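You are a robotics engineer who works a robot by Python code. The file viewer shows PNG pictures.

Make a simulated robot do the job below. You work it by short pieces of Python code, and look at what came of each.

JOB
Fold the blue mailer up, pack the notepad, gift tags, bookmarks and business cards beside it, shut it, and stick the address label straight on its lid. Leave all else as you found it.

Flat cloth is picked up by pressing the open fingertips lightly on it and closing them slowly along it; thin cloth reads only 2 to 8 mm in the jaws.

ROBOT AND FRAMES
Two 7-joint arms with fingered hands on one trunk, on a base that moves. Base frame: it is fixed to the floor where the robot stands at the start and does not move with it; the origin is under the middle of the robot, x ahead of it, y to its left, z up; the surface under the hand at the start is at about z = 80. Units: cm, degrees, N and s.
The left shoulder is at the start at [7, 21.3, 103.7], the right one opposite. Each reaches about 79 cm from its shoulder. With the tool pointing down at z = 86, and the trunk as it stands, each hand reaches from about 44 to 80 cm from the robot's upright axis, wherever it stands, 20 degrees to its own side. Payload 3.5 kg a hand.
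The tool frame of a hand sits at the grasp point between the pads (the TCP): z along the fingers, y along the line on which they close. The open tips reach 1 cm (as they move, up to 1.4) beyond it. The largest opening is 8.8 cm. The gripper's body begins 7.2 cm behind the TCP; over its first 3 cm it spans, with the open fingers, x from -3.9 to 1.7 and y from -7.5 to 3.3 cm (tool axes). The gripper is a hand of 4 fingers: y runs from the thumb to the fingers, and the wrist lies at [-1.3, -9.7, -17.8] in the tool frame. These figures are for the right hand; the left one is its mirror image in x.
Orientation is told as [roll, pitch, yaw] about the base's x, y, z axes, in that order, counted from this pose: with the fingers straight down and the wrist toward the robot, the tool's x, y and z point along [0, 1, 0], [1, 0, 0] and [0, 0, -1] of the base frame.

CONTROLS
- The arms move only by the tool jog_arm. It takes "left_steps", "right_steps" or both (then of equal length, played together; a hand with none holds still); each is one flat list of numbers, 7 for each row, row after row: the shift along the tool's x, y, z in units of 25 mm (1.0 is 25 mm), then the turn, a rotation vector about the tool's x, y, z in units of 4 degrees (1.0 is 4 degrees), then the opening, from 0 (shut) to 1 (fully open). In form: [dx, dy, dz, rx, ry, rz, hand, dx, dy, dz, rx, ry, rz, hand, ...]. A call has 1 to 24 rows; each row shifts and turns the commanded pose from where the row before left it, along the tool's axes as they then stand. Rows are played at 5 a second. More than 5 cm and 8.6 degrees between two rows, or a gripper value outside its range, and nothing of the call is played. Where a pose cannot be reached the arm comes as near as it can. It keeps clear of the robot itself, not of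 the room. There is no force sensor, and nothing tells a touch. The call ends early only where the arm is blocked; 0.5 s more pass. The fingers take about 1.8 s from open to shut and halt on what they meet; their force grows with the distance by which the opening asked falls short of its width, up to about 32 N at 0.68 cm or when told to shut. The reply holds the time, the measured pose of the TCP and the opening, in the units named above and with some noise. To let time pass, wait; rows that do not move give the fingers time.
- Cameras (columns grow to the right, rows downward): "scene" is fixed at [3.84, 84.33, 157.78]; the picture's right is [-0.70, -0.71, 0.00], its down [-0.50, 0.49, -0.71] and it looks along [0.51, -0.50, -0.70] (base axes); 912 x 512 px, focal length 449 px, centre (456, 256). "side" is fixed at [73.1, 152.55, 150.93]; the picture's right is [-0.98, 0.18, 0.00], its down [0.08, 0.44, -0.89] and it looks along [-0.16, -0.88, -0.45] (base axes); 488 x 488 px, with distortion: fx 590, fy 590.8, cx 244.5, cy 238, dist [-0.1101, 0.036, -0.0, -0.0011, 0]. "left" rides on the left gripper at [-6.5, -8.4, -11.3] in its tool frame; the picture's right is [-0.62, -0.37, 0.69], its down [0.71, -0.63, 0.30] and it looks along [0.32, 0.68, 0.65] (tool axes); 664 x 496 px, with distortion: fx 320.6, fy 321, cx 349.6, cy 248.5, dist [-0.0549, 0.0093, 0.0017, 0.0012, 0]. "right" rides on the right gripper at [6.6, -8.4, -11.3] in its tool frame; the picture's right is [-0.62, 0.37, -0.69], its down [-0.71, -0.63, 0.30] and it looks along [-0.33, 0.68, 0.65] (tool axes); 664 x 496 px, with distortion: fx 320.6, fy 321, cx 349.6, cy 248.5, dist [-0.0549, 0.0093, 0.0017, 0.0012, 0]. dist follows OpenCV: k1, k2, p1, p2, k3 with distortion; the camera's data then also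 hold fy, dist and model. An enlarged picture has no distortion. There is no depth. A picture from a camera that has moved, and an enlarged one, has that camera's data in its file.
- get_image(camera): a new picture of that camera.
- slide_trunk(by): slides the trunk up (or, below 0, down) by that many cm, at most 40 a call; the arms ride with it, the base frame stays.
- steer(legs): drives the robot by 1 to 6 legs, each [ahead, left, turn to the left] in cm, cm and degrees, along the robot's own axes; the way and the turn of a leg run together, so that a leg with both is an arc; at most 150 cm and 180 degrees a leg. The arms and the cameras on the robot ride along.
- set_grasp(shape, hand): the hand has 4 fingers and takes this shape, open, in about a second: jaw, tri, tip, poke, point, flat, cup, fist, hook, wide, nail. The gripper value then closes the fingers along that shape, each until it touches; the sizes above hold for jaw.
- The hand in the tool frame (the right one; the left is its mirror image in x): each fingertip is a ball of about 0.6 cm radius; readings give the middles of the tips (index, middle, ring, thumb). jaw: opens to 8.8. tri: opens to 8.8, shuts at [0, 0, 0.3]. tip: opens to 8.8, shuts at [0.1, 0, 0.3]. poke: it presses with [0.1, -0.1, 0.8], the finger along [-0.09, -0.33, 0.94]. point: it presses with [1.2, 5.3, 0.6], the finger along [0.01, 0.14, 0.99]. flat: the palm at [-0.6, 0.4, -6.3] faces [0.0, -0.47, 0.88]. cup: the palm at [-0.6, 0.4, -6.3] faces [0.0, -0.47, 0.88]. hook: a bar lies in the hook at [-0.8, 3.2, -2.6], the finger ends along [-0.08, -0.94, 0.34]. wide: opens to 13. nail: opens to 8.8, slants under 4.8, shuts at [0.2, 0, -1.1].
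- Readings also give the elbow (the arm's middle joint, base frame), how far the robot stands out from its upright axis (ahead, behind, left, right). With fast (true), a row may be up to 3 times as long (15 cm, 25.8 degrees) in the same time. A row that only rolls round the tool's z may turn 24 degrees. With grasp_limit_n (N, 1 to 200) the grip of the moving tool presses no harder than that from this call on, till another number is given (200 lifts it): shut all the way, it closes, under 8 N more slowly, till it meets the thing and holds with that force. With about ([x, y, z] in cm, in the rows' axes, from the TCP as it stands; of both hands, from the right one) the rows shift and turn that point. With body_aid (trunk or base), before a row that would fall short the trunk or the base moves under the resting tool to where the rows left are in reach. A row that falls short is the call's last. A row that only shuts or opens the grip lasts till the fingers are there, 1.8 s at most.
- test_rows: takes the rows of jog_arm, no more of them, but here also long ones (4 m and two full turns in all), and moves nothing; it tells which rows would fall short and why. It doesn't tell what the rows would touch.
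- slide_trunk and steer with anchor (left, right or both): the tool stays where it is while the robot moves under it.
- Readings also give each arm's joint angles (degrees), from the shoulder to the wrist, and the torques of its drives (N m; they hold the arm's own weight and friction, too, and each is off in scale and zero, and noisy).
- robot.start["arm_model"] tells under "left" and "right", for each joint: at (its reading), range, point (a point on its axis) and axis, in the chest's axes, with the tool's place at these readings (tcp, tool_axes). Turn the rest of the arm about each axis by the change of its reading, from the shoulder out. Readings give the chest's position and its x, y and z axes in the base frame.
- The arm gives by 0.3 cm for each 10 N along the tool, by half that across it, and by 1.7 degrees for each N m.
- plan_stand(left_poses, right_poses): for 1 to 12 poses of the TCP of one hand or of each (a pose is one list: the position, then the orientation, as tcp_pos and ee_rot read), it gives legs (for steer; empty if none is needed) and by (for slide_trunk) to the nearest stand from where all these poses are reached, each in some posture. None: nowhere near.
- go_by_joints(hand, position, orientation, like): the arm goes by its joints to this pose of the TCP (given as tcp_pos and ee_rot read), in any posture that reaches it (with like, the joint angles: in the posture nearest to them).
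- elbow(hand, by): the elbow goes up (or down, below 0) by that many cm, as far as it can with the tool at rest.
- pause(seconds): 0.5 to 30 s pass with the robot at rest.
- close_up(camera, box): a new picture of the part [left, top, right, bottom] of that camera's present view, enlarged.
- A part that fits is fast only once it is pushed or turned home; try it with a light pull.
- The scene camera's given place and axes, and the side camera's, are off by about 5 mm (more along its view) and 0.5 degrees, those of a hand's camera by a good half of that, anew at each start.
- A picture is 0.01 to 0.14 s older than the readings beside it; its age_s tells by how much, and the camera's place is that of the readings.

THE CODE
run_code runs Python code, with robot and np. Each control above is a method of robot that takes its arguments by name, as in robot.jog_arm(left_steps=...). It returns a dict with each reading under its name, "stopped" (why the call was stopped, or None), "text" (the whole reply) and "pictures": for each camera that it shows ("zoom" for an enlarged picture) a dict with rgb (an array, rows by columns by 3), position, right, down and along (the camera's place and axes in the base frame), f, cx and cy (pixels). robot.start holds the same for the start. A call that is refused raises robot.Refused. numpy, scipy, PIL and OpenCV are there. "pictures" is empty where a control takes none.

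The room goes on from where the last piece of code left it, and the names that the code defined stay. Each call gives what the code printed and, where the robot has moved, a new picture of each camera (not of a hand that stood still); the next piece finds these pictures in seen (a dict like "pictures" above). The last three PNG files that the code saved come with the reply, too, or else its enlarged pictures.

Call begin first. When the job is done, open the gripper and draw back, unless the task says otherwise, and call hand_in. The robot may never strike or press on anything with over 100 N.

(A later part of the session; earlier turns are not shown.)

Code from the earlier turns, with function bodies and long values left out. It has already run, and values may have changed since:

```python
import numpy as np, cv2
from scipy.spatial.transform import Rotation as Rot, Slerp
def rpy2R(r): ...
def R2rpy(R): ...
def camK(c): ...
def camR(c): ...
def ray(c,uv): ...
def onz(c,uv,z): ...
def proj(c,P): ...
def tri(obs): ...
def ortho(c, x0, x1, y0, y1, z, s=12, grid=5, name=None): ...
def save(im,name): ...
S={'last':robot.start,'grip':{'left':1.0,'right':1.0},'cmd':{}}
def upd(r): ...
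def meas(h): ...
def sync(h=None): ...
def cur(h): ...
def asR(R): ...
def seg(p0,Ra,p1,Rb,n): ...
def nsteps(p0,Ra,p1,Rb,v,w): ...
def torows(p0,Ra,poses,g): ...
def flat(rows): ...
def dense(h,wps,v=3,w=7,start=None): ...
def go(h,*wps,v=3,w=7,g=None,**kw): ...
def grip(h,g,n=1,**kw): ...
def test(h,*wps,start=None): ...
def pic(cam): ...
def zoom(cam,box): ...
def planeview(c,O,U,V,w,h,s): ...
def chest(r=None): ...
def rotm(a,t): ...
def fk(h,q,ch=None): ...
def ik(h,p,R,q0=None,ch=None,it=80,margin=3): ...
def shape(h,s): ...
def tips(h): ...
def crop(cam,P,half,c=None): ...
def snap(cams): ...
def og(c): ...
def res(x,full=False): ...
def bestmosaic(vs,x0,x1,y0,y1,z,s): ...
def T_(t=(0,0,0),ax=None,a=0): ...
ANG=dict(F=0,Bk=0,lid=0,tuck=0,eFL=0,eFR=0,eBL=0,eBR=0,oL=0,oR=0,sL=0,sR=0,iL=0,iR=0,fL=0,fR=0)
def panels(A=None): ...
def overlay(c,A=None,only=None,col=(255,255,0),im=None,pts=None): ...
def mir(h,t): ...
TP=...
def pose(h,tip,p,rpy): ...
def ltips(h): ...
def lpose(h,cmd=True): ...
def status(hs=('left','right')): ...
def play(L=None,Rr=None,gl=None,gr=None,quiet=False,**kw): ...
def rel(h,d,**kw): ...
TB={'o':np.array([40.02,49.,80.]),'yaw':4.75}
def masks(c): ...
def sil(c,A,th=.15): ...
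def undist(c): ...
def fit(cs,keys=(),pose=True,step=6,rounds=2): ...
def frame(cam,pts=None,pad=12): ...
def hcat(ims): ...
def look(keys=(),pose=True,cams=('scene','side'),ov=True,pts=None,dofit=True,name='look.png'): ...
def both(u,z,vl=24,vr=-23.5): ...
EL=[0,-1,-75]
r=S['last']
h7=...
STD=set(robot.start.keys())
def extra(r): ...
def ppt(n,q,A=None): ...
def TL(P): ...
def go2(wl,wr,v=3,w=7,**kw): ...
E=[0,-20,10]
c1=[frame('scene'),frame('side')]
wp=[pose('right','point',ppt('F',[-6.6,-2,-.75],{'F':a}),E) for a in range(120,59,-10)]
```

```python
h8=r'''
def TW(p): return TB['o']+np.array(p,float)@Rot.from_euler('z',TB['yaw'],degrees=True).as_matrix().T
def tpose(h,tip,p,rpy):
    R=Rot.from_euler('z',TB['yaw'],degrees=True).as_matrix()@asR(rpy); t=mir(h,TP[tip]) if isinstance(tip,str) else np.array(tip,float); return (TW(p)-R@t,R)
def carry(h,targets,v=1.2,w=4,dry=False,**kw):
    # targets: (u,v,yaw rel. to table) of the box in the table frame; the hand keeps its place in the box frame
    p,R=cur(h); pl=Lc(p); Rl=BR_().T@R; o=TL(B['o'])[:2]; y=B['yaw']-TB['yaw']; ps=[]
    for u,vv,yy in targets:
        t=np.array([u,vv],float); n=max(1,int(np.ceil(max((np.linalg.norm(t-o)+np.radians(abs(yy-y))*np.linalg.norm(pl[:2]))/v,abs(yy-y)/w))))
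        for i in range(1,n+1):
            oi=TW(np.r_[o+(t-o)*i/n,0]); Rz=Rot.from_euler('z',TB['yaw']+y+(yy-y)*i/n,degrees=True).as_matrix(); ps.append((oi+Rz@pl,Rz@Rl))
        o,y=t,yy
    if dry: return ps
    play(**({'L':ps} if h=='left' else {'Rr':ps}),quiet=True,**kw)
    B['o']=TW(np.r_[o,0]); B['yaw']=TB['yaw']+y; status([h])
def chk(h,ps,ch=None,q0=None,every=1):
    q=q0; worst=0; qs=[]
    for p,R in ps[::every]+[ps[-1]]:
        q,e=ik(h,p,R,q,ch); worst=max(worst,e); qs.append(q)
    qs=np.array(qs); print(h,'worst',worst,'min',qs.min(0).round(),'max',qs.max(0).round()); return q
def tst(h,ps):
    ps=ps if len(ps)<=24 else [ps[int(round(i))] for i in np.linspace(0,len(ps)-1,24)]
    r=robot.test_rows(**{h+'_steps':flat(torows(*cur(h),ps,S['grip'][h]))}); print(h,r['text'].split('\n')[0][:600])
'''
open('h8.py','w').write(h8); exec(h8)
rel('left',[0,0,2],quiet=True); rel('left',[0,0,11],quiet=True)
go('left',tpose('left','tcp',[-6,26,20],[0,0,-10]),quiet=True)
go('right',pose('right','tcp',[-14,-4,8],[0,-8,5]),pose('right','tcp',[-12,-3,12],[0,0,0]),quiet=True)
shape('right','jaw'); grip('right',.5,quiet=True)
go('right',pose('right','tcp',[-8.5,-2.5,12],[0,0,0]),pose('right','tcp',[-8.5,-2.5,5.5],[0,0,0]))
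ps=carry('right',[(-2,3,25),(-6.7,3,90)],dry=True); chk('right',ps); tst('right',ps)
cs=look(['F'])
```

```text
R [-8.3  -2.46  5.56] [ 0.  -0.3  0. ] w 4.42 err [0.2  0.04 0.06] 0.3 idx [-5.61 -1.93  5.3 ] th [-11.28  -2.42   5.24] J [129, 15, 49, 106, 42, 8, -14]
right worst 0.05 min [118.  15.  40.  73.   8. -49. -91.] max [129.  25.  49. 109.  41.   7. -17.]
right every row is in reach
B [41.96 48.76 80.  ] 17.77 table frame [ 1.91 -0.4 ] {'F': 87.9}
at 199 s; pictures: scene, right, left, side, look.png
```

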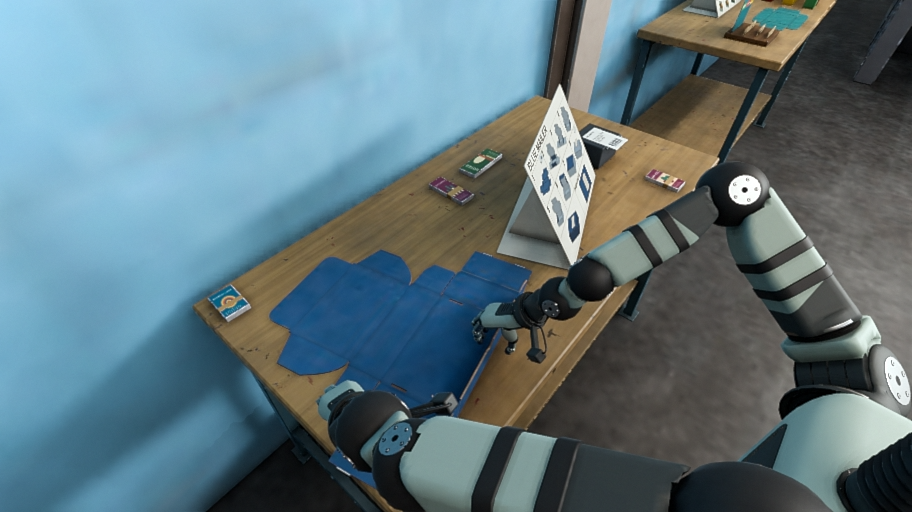

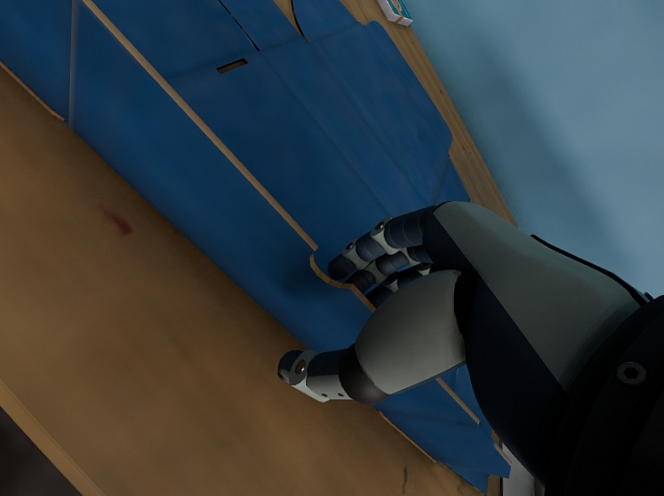

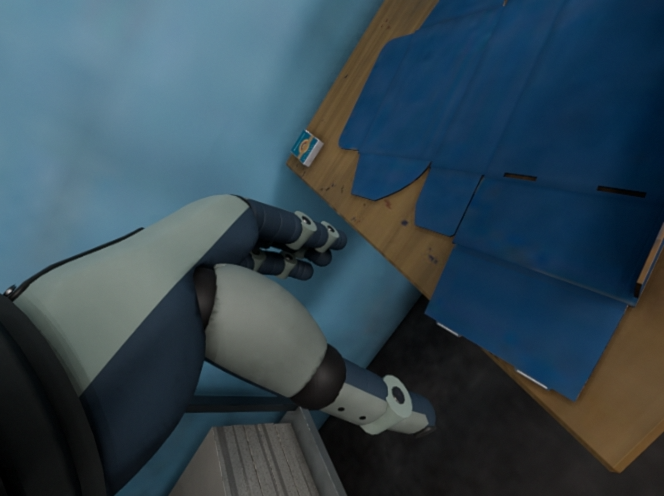

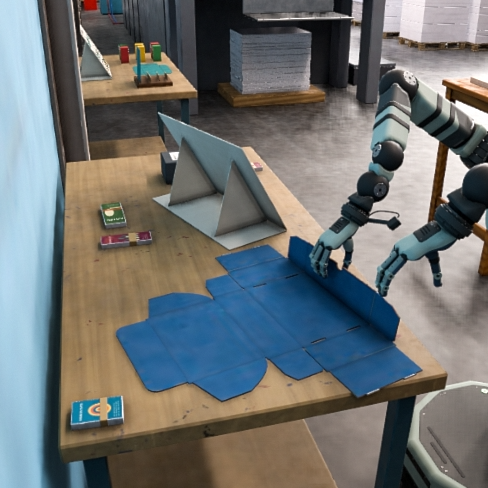

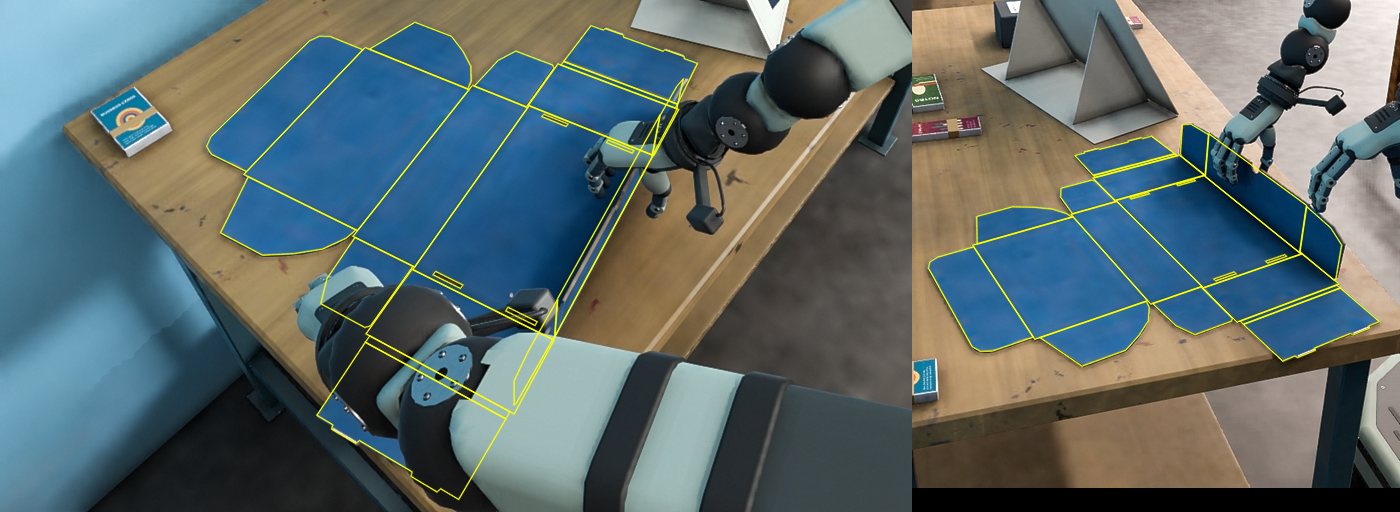

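```python
go('right',pose('right','tcp',[-8.65,-2.5,5.5],[0,0,0]),quiet=True)
grip('right',0,n=2,grasp_limit_n=20); print(S['last']['right_fingertips'])
carry('right',[(-2,3,25),(-4,3,50)])
cs=look(['F'])
```

```text
R [-8.69 -2.48  5.54] [-0.1 -0.3  0.3] w 0.02 err [-0.04  0.02  0.04] 0.5 idx [-8.43 -1.87  5.07] th [-9.32 -2.52  5.26] J [128, 15, 48, 104, 41, 7, -16]
[[0.61, 0.26, 0.47], [-0.93, 0.28, 0.28], [-2.39, 0.35, 0.07], [-0.04, -0.63, 0.28]]
R [-8.6  -2.47  5.62] [-0.1 -0.4 -0.2] w 0.02 err [0.05 0.03 0.12] 0.5 idx [-8.02 -2.16  5.14] th [-9.16 -2.18  5.31] J [128, 25, 44, 104, 20, -8, -57]
B [39.63 48.82 80.  ] 23.35 table frame [-0.41 -0.15] {'F': 90.1}
at 208 s; pictures: scene, right, side, look.png
```

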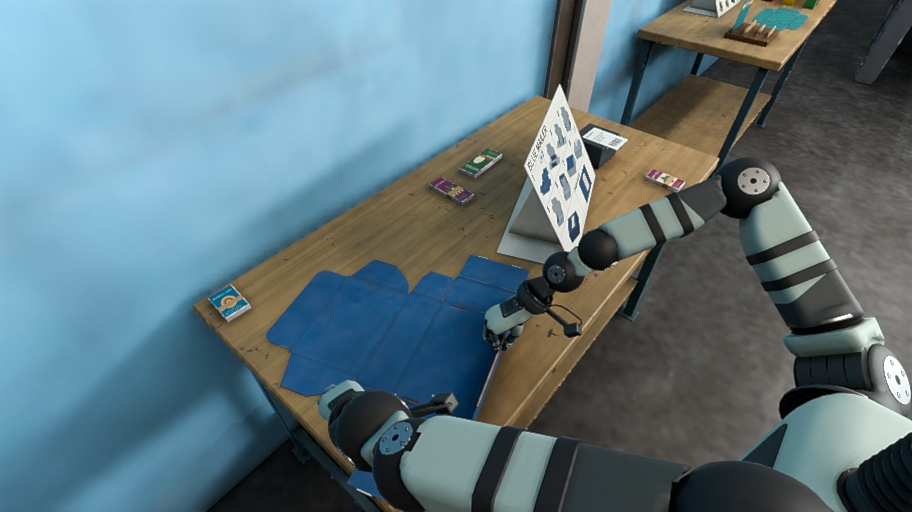

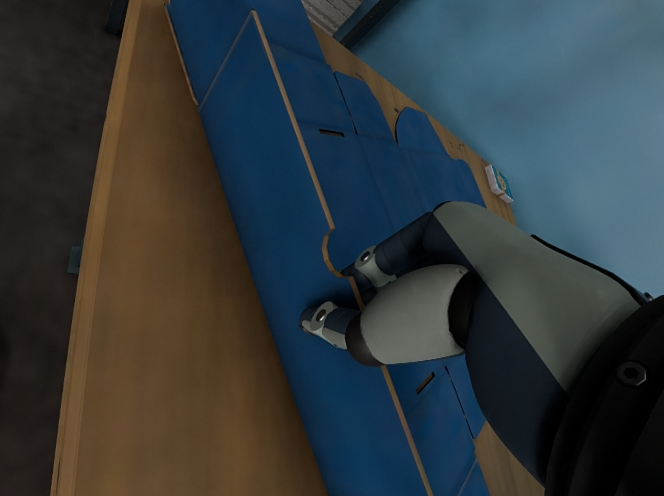

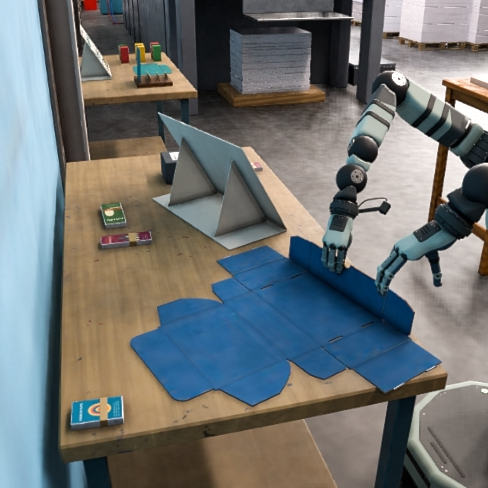

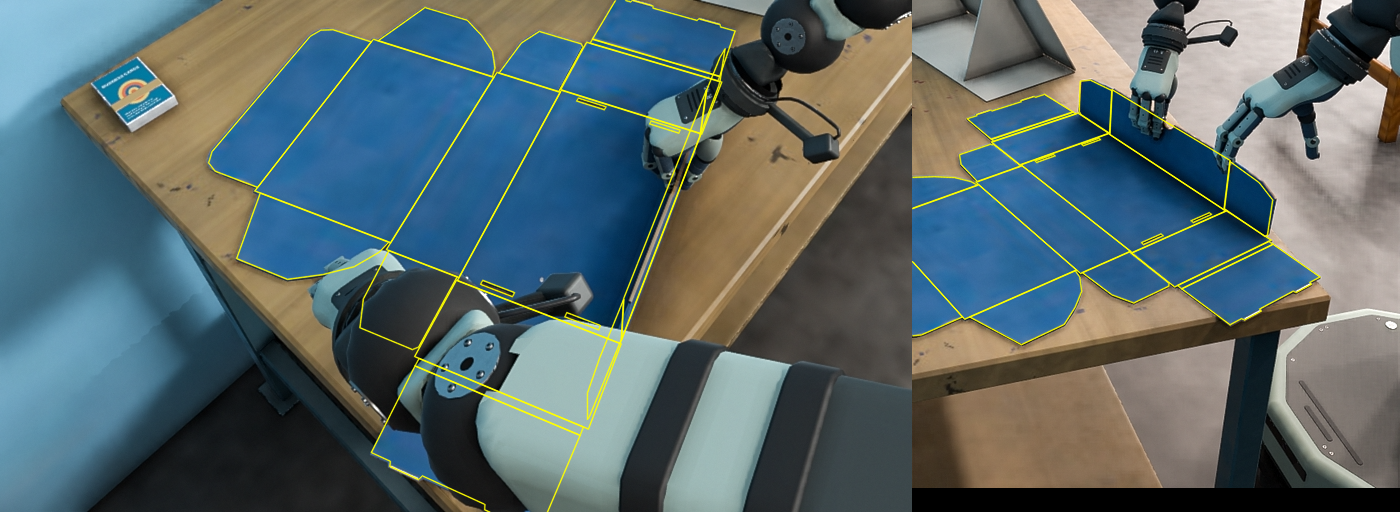

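```python
go('right',pose('right','tcp',[-8.4,-2.5,5.55],[0,0,10]),quiet=True)
grip('right',.5,n=2,quiet=True); rel('right',[0,0,5],quiet=True)
cs=look(['F'])
go('right',pose('right','tcp',[-8.5,-8.5,10.5],[0,0,0]),pose('right','tcp',[-8.5,-8.5,5.5],[0,0,0]),quiet=True); grip('right',0,n=2)
shape('left','poke')
go('left',pose('left','poke',[-5.5,10.5,13],[0,0,-10]),pose('left','poke',[-6,10.5,6.2],[0,0,-10]))
def carry2(tg,spec,v=1.2,w=4,dry=False,**kw):
    # spec: hand -> (tip, local point, world-yaw function of fraction or None)
    o=TL(B['o'])[:2]; y=B['yaw']-TB['yaw']; fr=[]
    for u,vv,yy in tg:
        t=np.array([u,vv],float); n=max(1,int(np.ceil(max((np.linalg.norm(t-o)+np.radians(abs(yy-y))*14)/v,abs(yy-y)/w))))
        fr+=[(o+(t-o)*i/n,y+(yy-y)*i/n) for i in range(1,n+1)]; o,y=t,yy
    P={}
    for h,(tip,pl,y1) in spec.items():
        e0=R2rpy(Rot.from_euler('z',-TB['yaw'],degrees=True).as_matrix()@cur(h)[1]); P[h]=[]
        for i,(oi,yi) in enumerate(fr):
            q=np.r_[oi,0]+Rot.from_euler('z',yi,degrees=True).apply(pl)
            P[h].append(tpose(h,tip,q,[e0[0],e0[1],e0[2]+(y1-e0[2])*(i+1)/len(fr)]))
    if dry: return P
    play(L=P.get('left'),Rr=P.get('right'),quiet=True,**kw); B['o']=TW(np.r_[o,0]); B['yaw']=TB['yaw']+y; status(list(P))
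spec={'right':('tcp',[-8.5,-8.5,5.5],80),'left':('poke',[-7.6,10.5,6.2],25)}
P=carry2([(-2,3,35),(-6.7,3,90)],spec,dry=True); chk('left',P['left']); chk('right',P['right'])
```

```text
B [39.44 48.82 80.  ] 25.27 table frame [-0.6  -0.13] {'F': 88.3}
R [-8.51 -8.42  5.64] [ 0.2 -0.1  0.3] w 0.01 err [-0.01  0.08  0.14] 0.4 idx [-8.4  -8.01  5.39] th [-9.4  -8.41  5.46] J [130, 27, 43, 107, 33, 4, -34]
L [-6.09 10.73  6.46] [  0.1   0.3 -10. ] w 0.02 err [-0.24  0.04  0.01] 0.3 idx [-6.22 10.52  6.15] th [-6.48 10.28  9.87] J [149, -11, 28, 115, 28, -2, 30]
left worst 0.05 min [137. -20.  30. 101.  29. -14.  34.] max [155. -12.  61. 123.  69.  -1.  54.]
right worst 0.04 min [111.  11.  39.  55.   7. -53. -83.] max [129.  27.  43. 105.  31.   3. -37.]
at 226 s; pictures: scene, right, left, side, look.png
```

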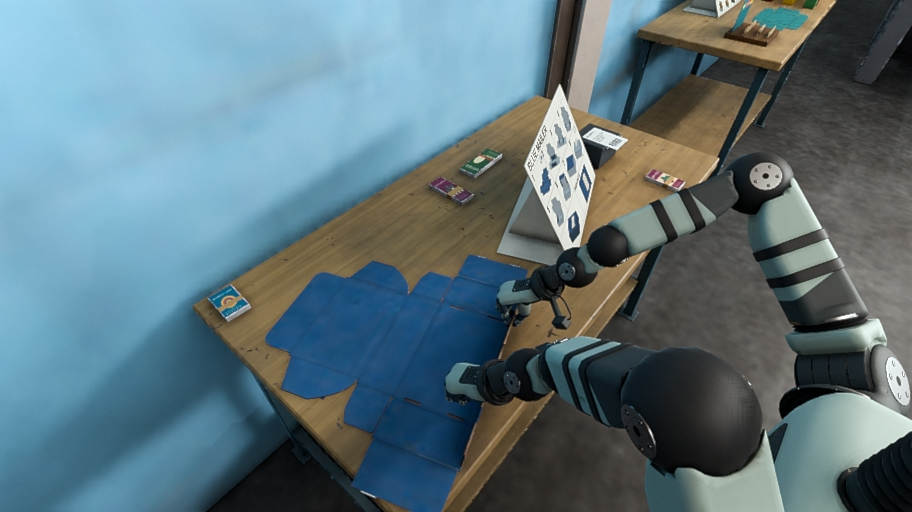

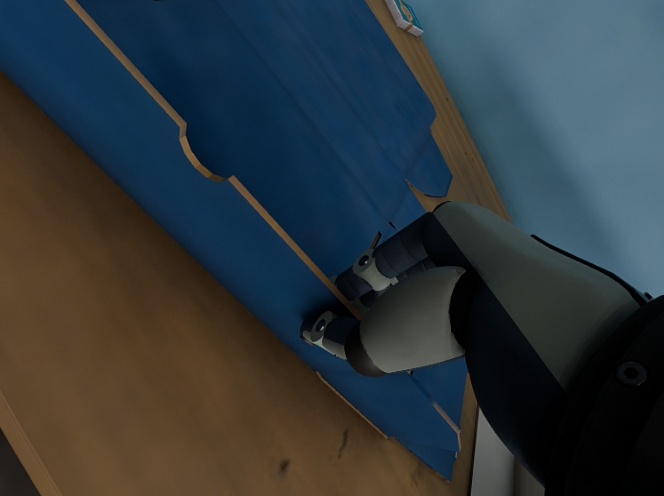

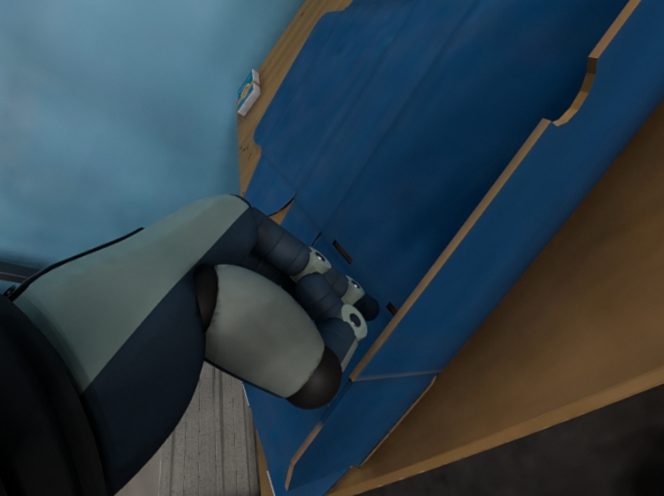

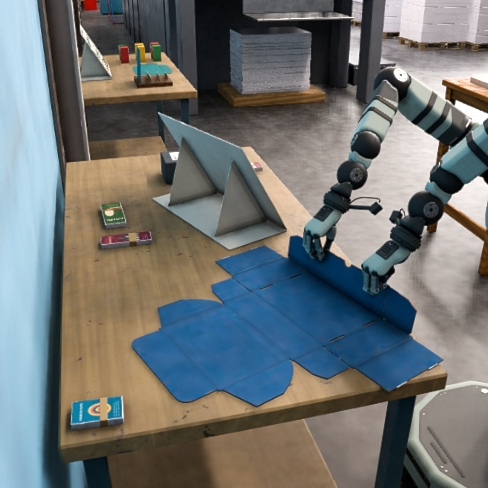

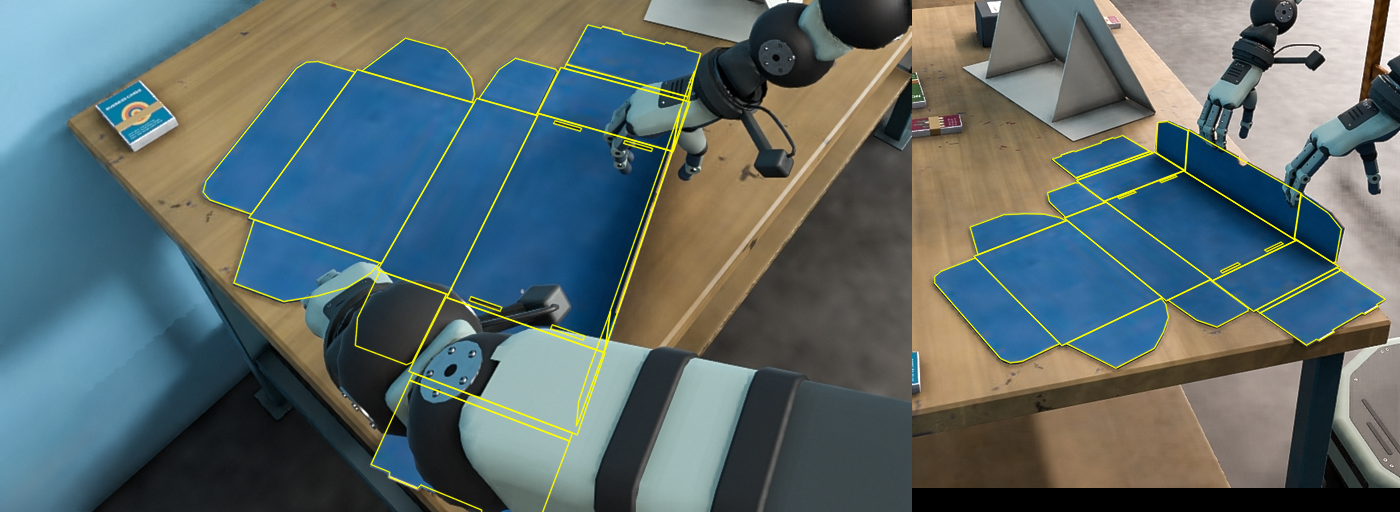

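```python
spec={'right':('tcp',[-8.5,-8.5,5.5],50),'left':('poke',[-7.7,10.5,6.2],15)}
go('left',pose('left','poke',[-7.5,10.5,6.2],[0,0,-10]),v=.7,quiet=True)
carry2([(-2,3,35),(-3.5,3,55)],spec)
cs=look(['F'])
```

```text
R [-8.57 -8.55  5.51] [ 0.  -0.3 -4.6] w 0.01 err [-0.07 -0.05  0.01] 0.5 idx [-8.55 -8.12  5.18] th [-9.48 -8.58  5.29] J [123, 24, 41, 86, 17, -20, -64]
L [-7.7  10.77  6.56] [  0.1   0.2 -40.2] w 0.02 err [-0.22  0.19  0.11] 0.3 idx [-7.71 10.51  6.27] th [-8.26 10.59  9.97] J [149, -12, 47, 121, 46, -4, 45]
B [37.03 51.7  80.  ] 57.17 table frame [-2.75  2.94] {'F': 85.1}
at 229 s; pictures: scene, right, left, side, look.png
```

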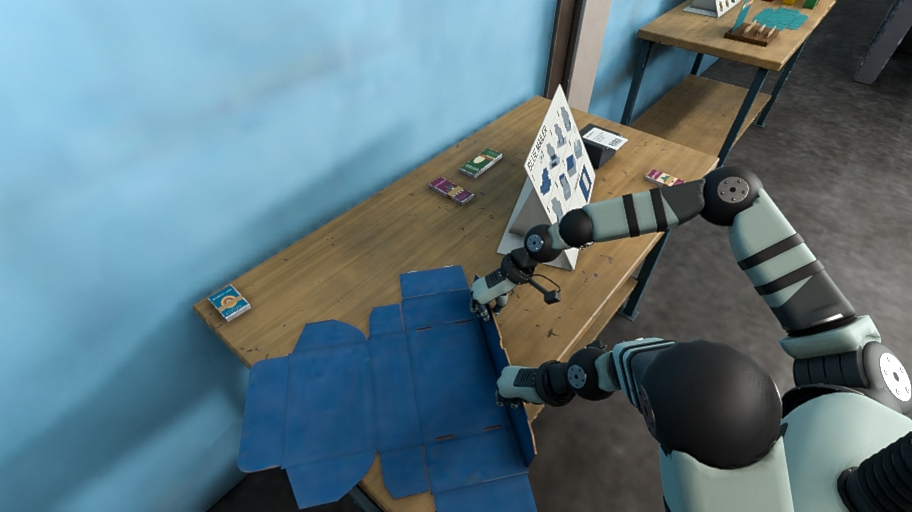

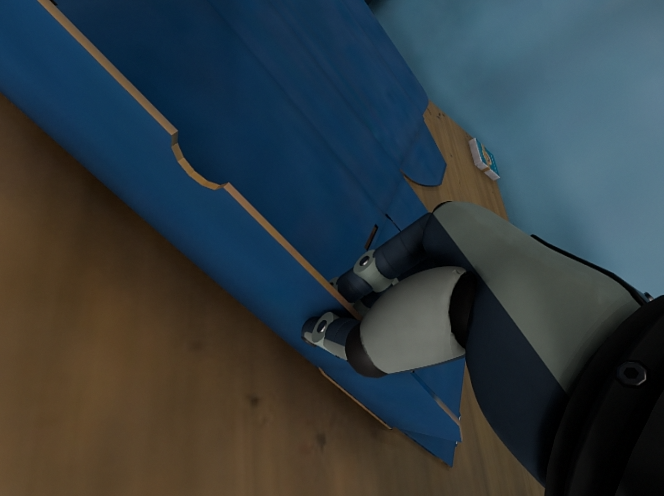

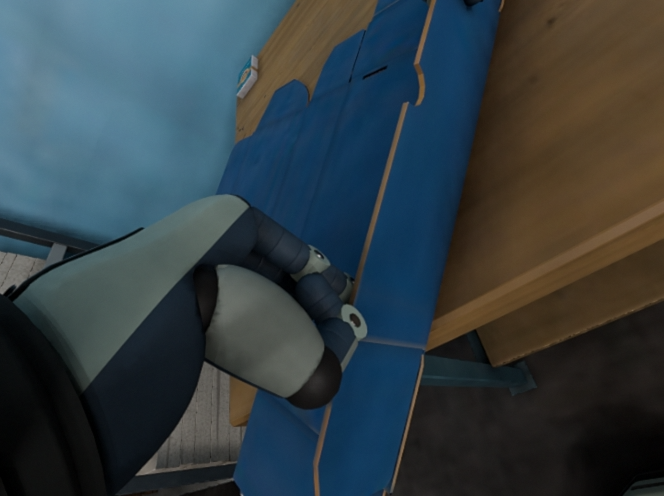

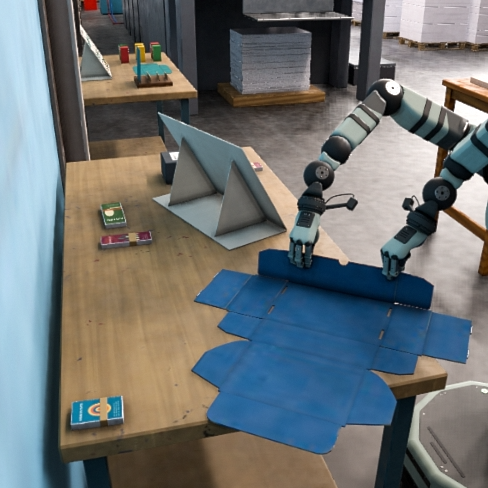

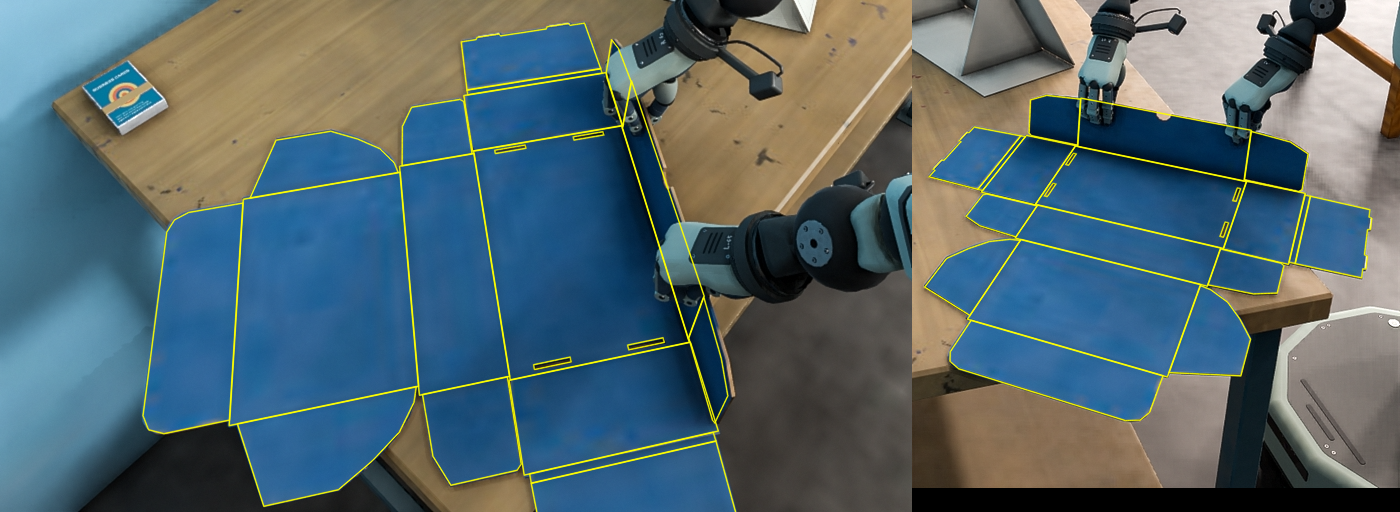

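```python
B['o']=TW([-3.5,3,0]); B['yaw']=TB['yaw']+55
spec={'right':('tcp',[-8.5,-8.5,5.5],85),'left':('poke',[-7.7,10.5,6.2],25)}
carry2([(-7.4,3,92)],spec)
cs=look(['F','oL','iL'])
save(hcat([overlay(pic('right')),overlay(pic('left'))]),'b.png')
```

```text
R [-8.37 -8.56  5.67] [-0.2 -0.2 -6.7] w 0.01 err [ 0.13 -0.06  0.17] 0.4 idx [-8.27 -7.81  5.37] th [-9.28 -8.56  5.45] J [111, 10, 38, 53, 4, -57, -85]
L [-7.49 10.66  6.59] [  0.2   0.3 -67.4] w 0.02 err [-0.03  0.19  0.14] 0.5 idx [-7.7  10.73  6.41] th [-8.08 10.75 10.  ] J [129, -17, 70, 100, 81, -8, 46]
B [32.79 51.78 80.  ] 94.83 table frame [-6.98  3.37] {'F': 86.1, 'oL': 2.8, 'iL': -9.1}
at 234 s; pictures: scene, right, left, side, look.png, b.png
```

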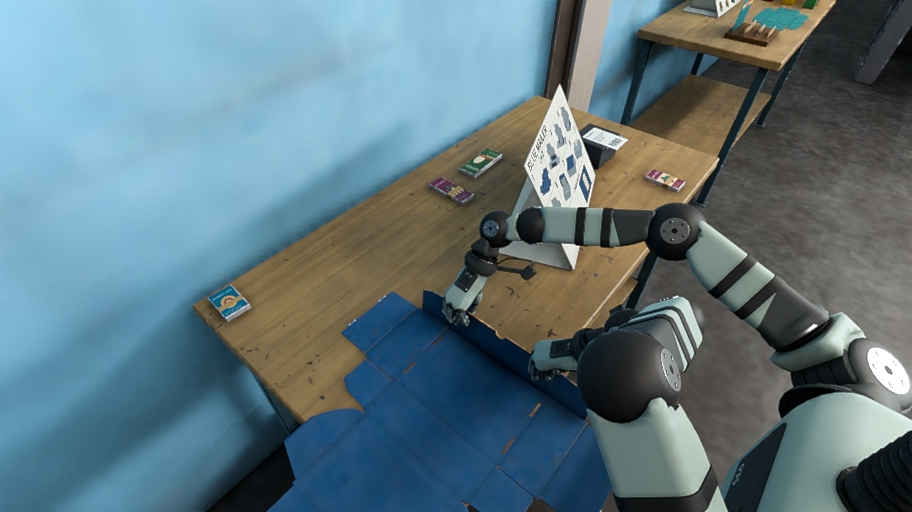

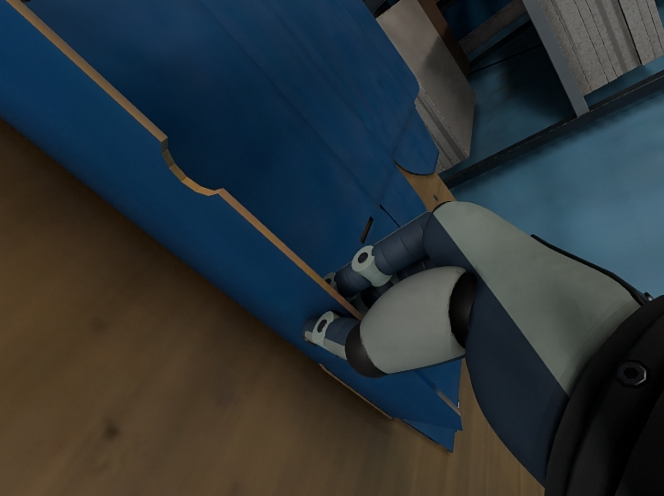

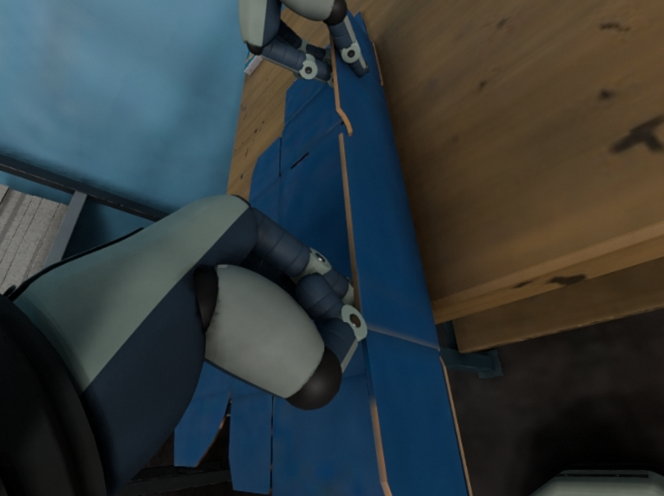

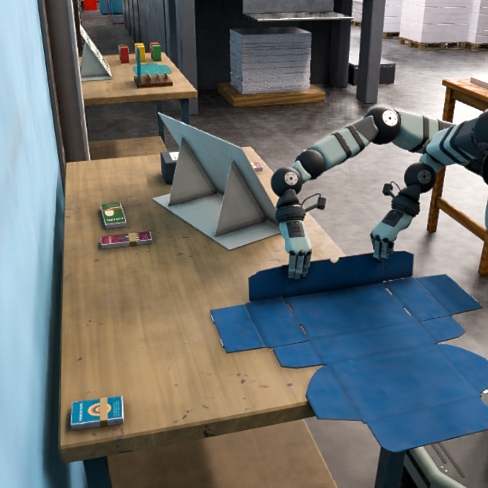

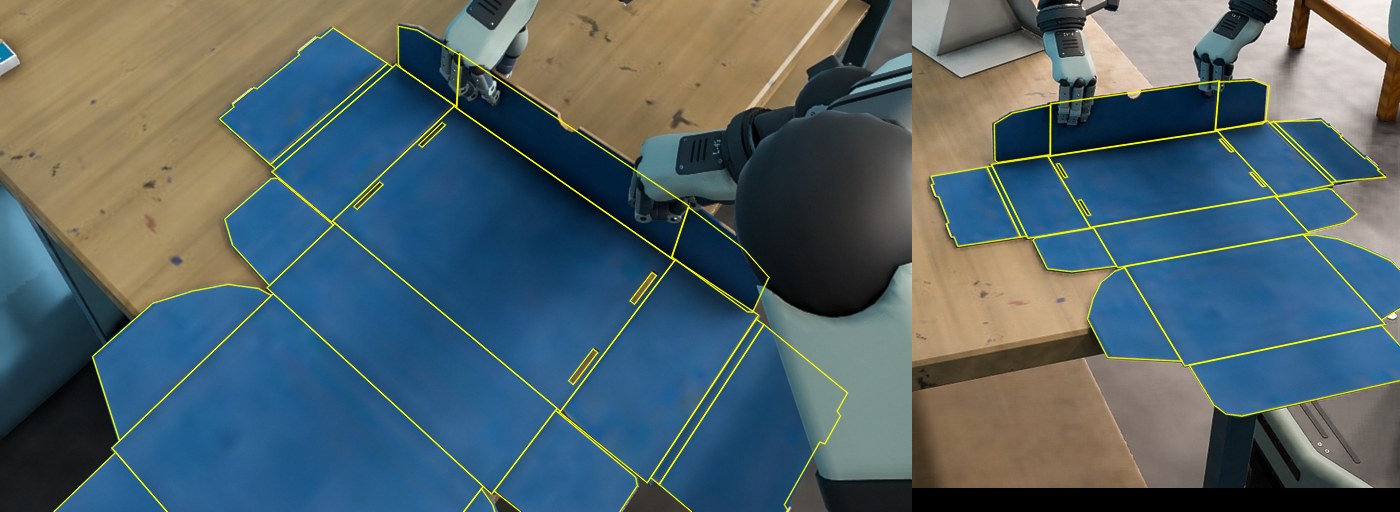

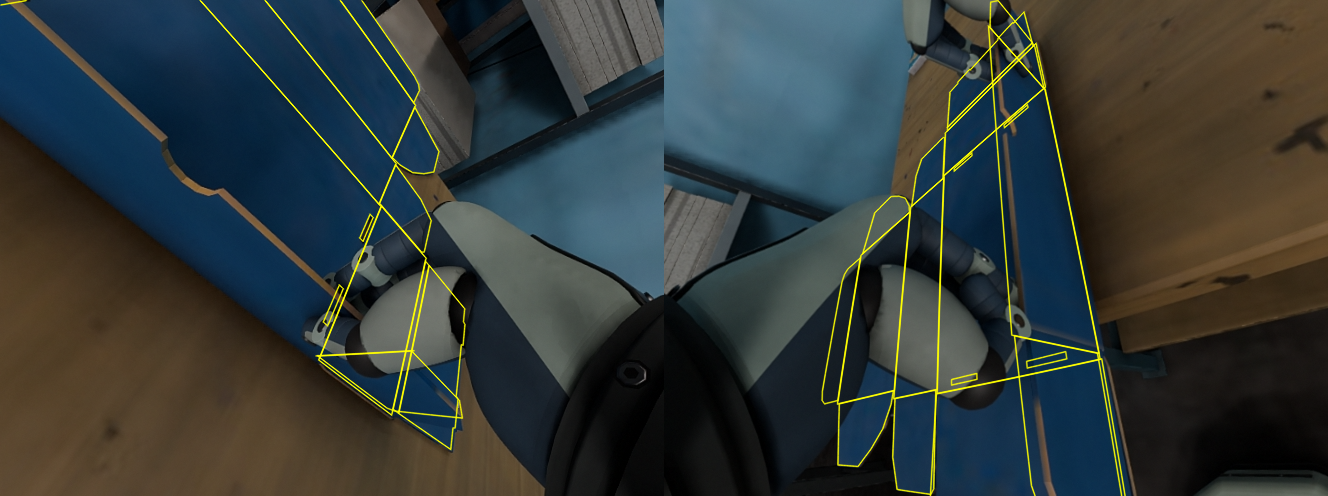

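```python
grip('right',.5,n=2,quiet=True)
go2([(cur('left')[0]+BR_()@[1,0,0],cur('left')[1])],[cur('right')],quiet=True)
go2([(cur('left')[0]+[0,0,9],cur('left')[1])],[(cur('right')[0]+[0,0,9],cur('right')[1])],quiet=True)
go('left',tpose('left','tcp',[-14,24,20],[0,0,0]),quiet=True)
go('right',tpose('right','tcp',[-8,-10,16],[0,0,25]),quiet=True)
z=zoom('side',[295,30,405,140])
pT=np.array([29.32,26.54,114.2]);RT=rpy2R([0,-.1,4.1])
def bp(uv,x):
    o,v=ray(z,(uv[0]*1.22,uv[1]*1.22)); o=RT.T@(o-pT); v=RT.T@v; return (o+v*(x-o[0])/v[0]).round(1)
for n,l in dict(nail=[((130,240),1.9),((88,287),1),((98,320),.7),((112,327),0),((205,215),.5),((212,268),.3),((228,305),.7),((198,321),0)],poke=[((143,293),1.3),((153,328),1),((158,342),.2),((217,268),.5),((188,305),1.2)],point=[((113,303),1.8),((101,333),1.8),((88,350),1.1),((199,276),1),((160,310),2)],flat=[((80,290),1.8),((58,313),1.8),((45,322),1.1),((160,256),2.2),((130,270),3.5),((108,295),3.4)],body=[((240,140),-1.3),((363,152),7),((170,195),-1),((165,165),-1),((200,215),0),((315,45),-1.3)]).items():
    print(n,[bp(*a).tolist() for a in l])
cs=look(['F','oL'])
```

```text
nail [[1.9, 2.8, -6.4], [1.0, 5.1, -3.4], [0.7, 4.2, -1.1], [0.0, 2.9, -0.4], [0.5, -2.7, -7.3], [0.3, -3.6, -3.9], [0.7, -4.7, -1.5], [0.0, -3.0, -0.4]]
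poke [[1.3, 1.5, -2.9], [1.0, 0.5, -0.5], [0.2, -0.3, 0.7], [0.5, -3.8, -3.9], [1.2, -1.7, -1.8]]
point [[1.8, 3.7, -2.5], [1.8, 4.3, -0.6], [1.1, 4.9, 0.6], [1.0, -2.4, -3.6], [2.0, 0.5, -1.9]]
flat [[1.8, 5.9, -3.5], [1.8, 7.3, -2.1], [1.1, 7.9, -1.4], [2.2, 0.9, -5.4], [3.5, 3.4, -5.0], [3.4, 4.7, -3.5]]
body [[-1.3, -5.5, -11.5], [7.0, -9.6, -12.1], [-1.0, -0.9, -8.4], [-1.0, -0.4, -10.2], [-0.0, -2.6, -7.2], [-1.3, -10.0, -17.0]]
B [32.79 51.78 80.  ] 95.25 table frame [-6.98  3.37] {'F': 84.0, 'oL': 3.0}
at 244 s; pictures: scene, right, left, side, look.png
```

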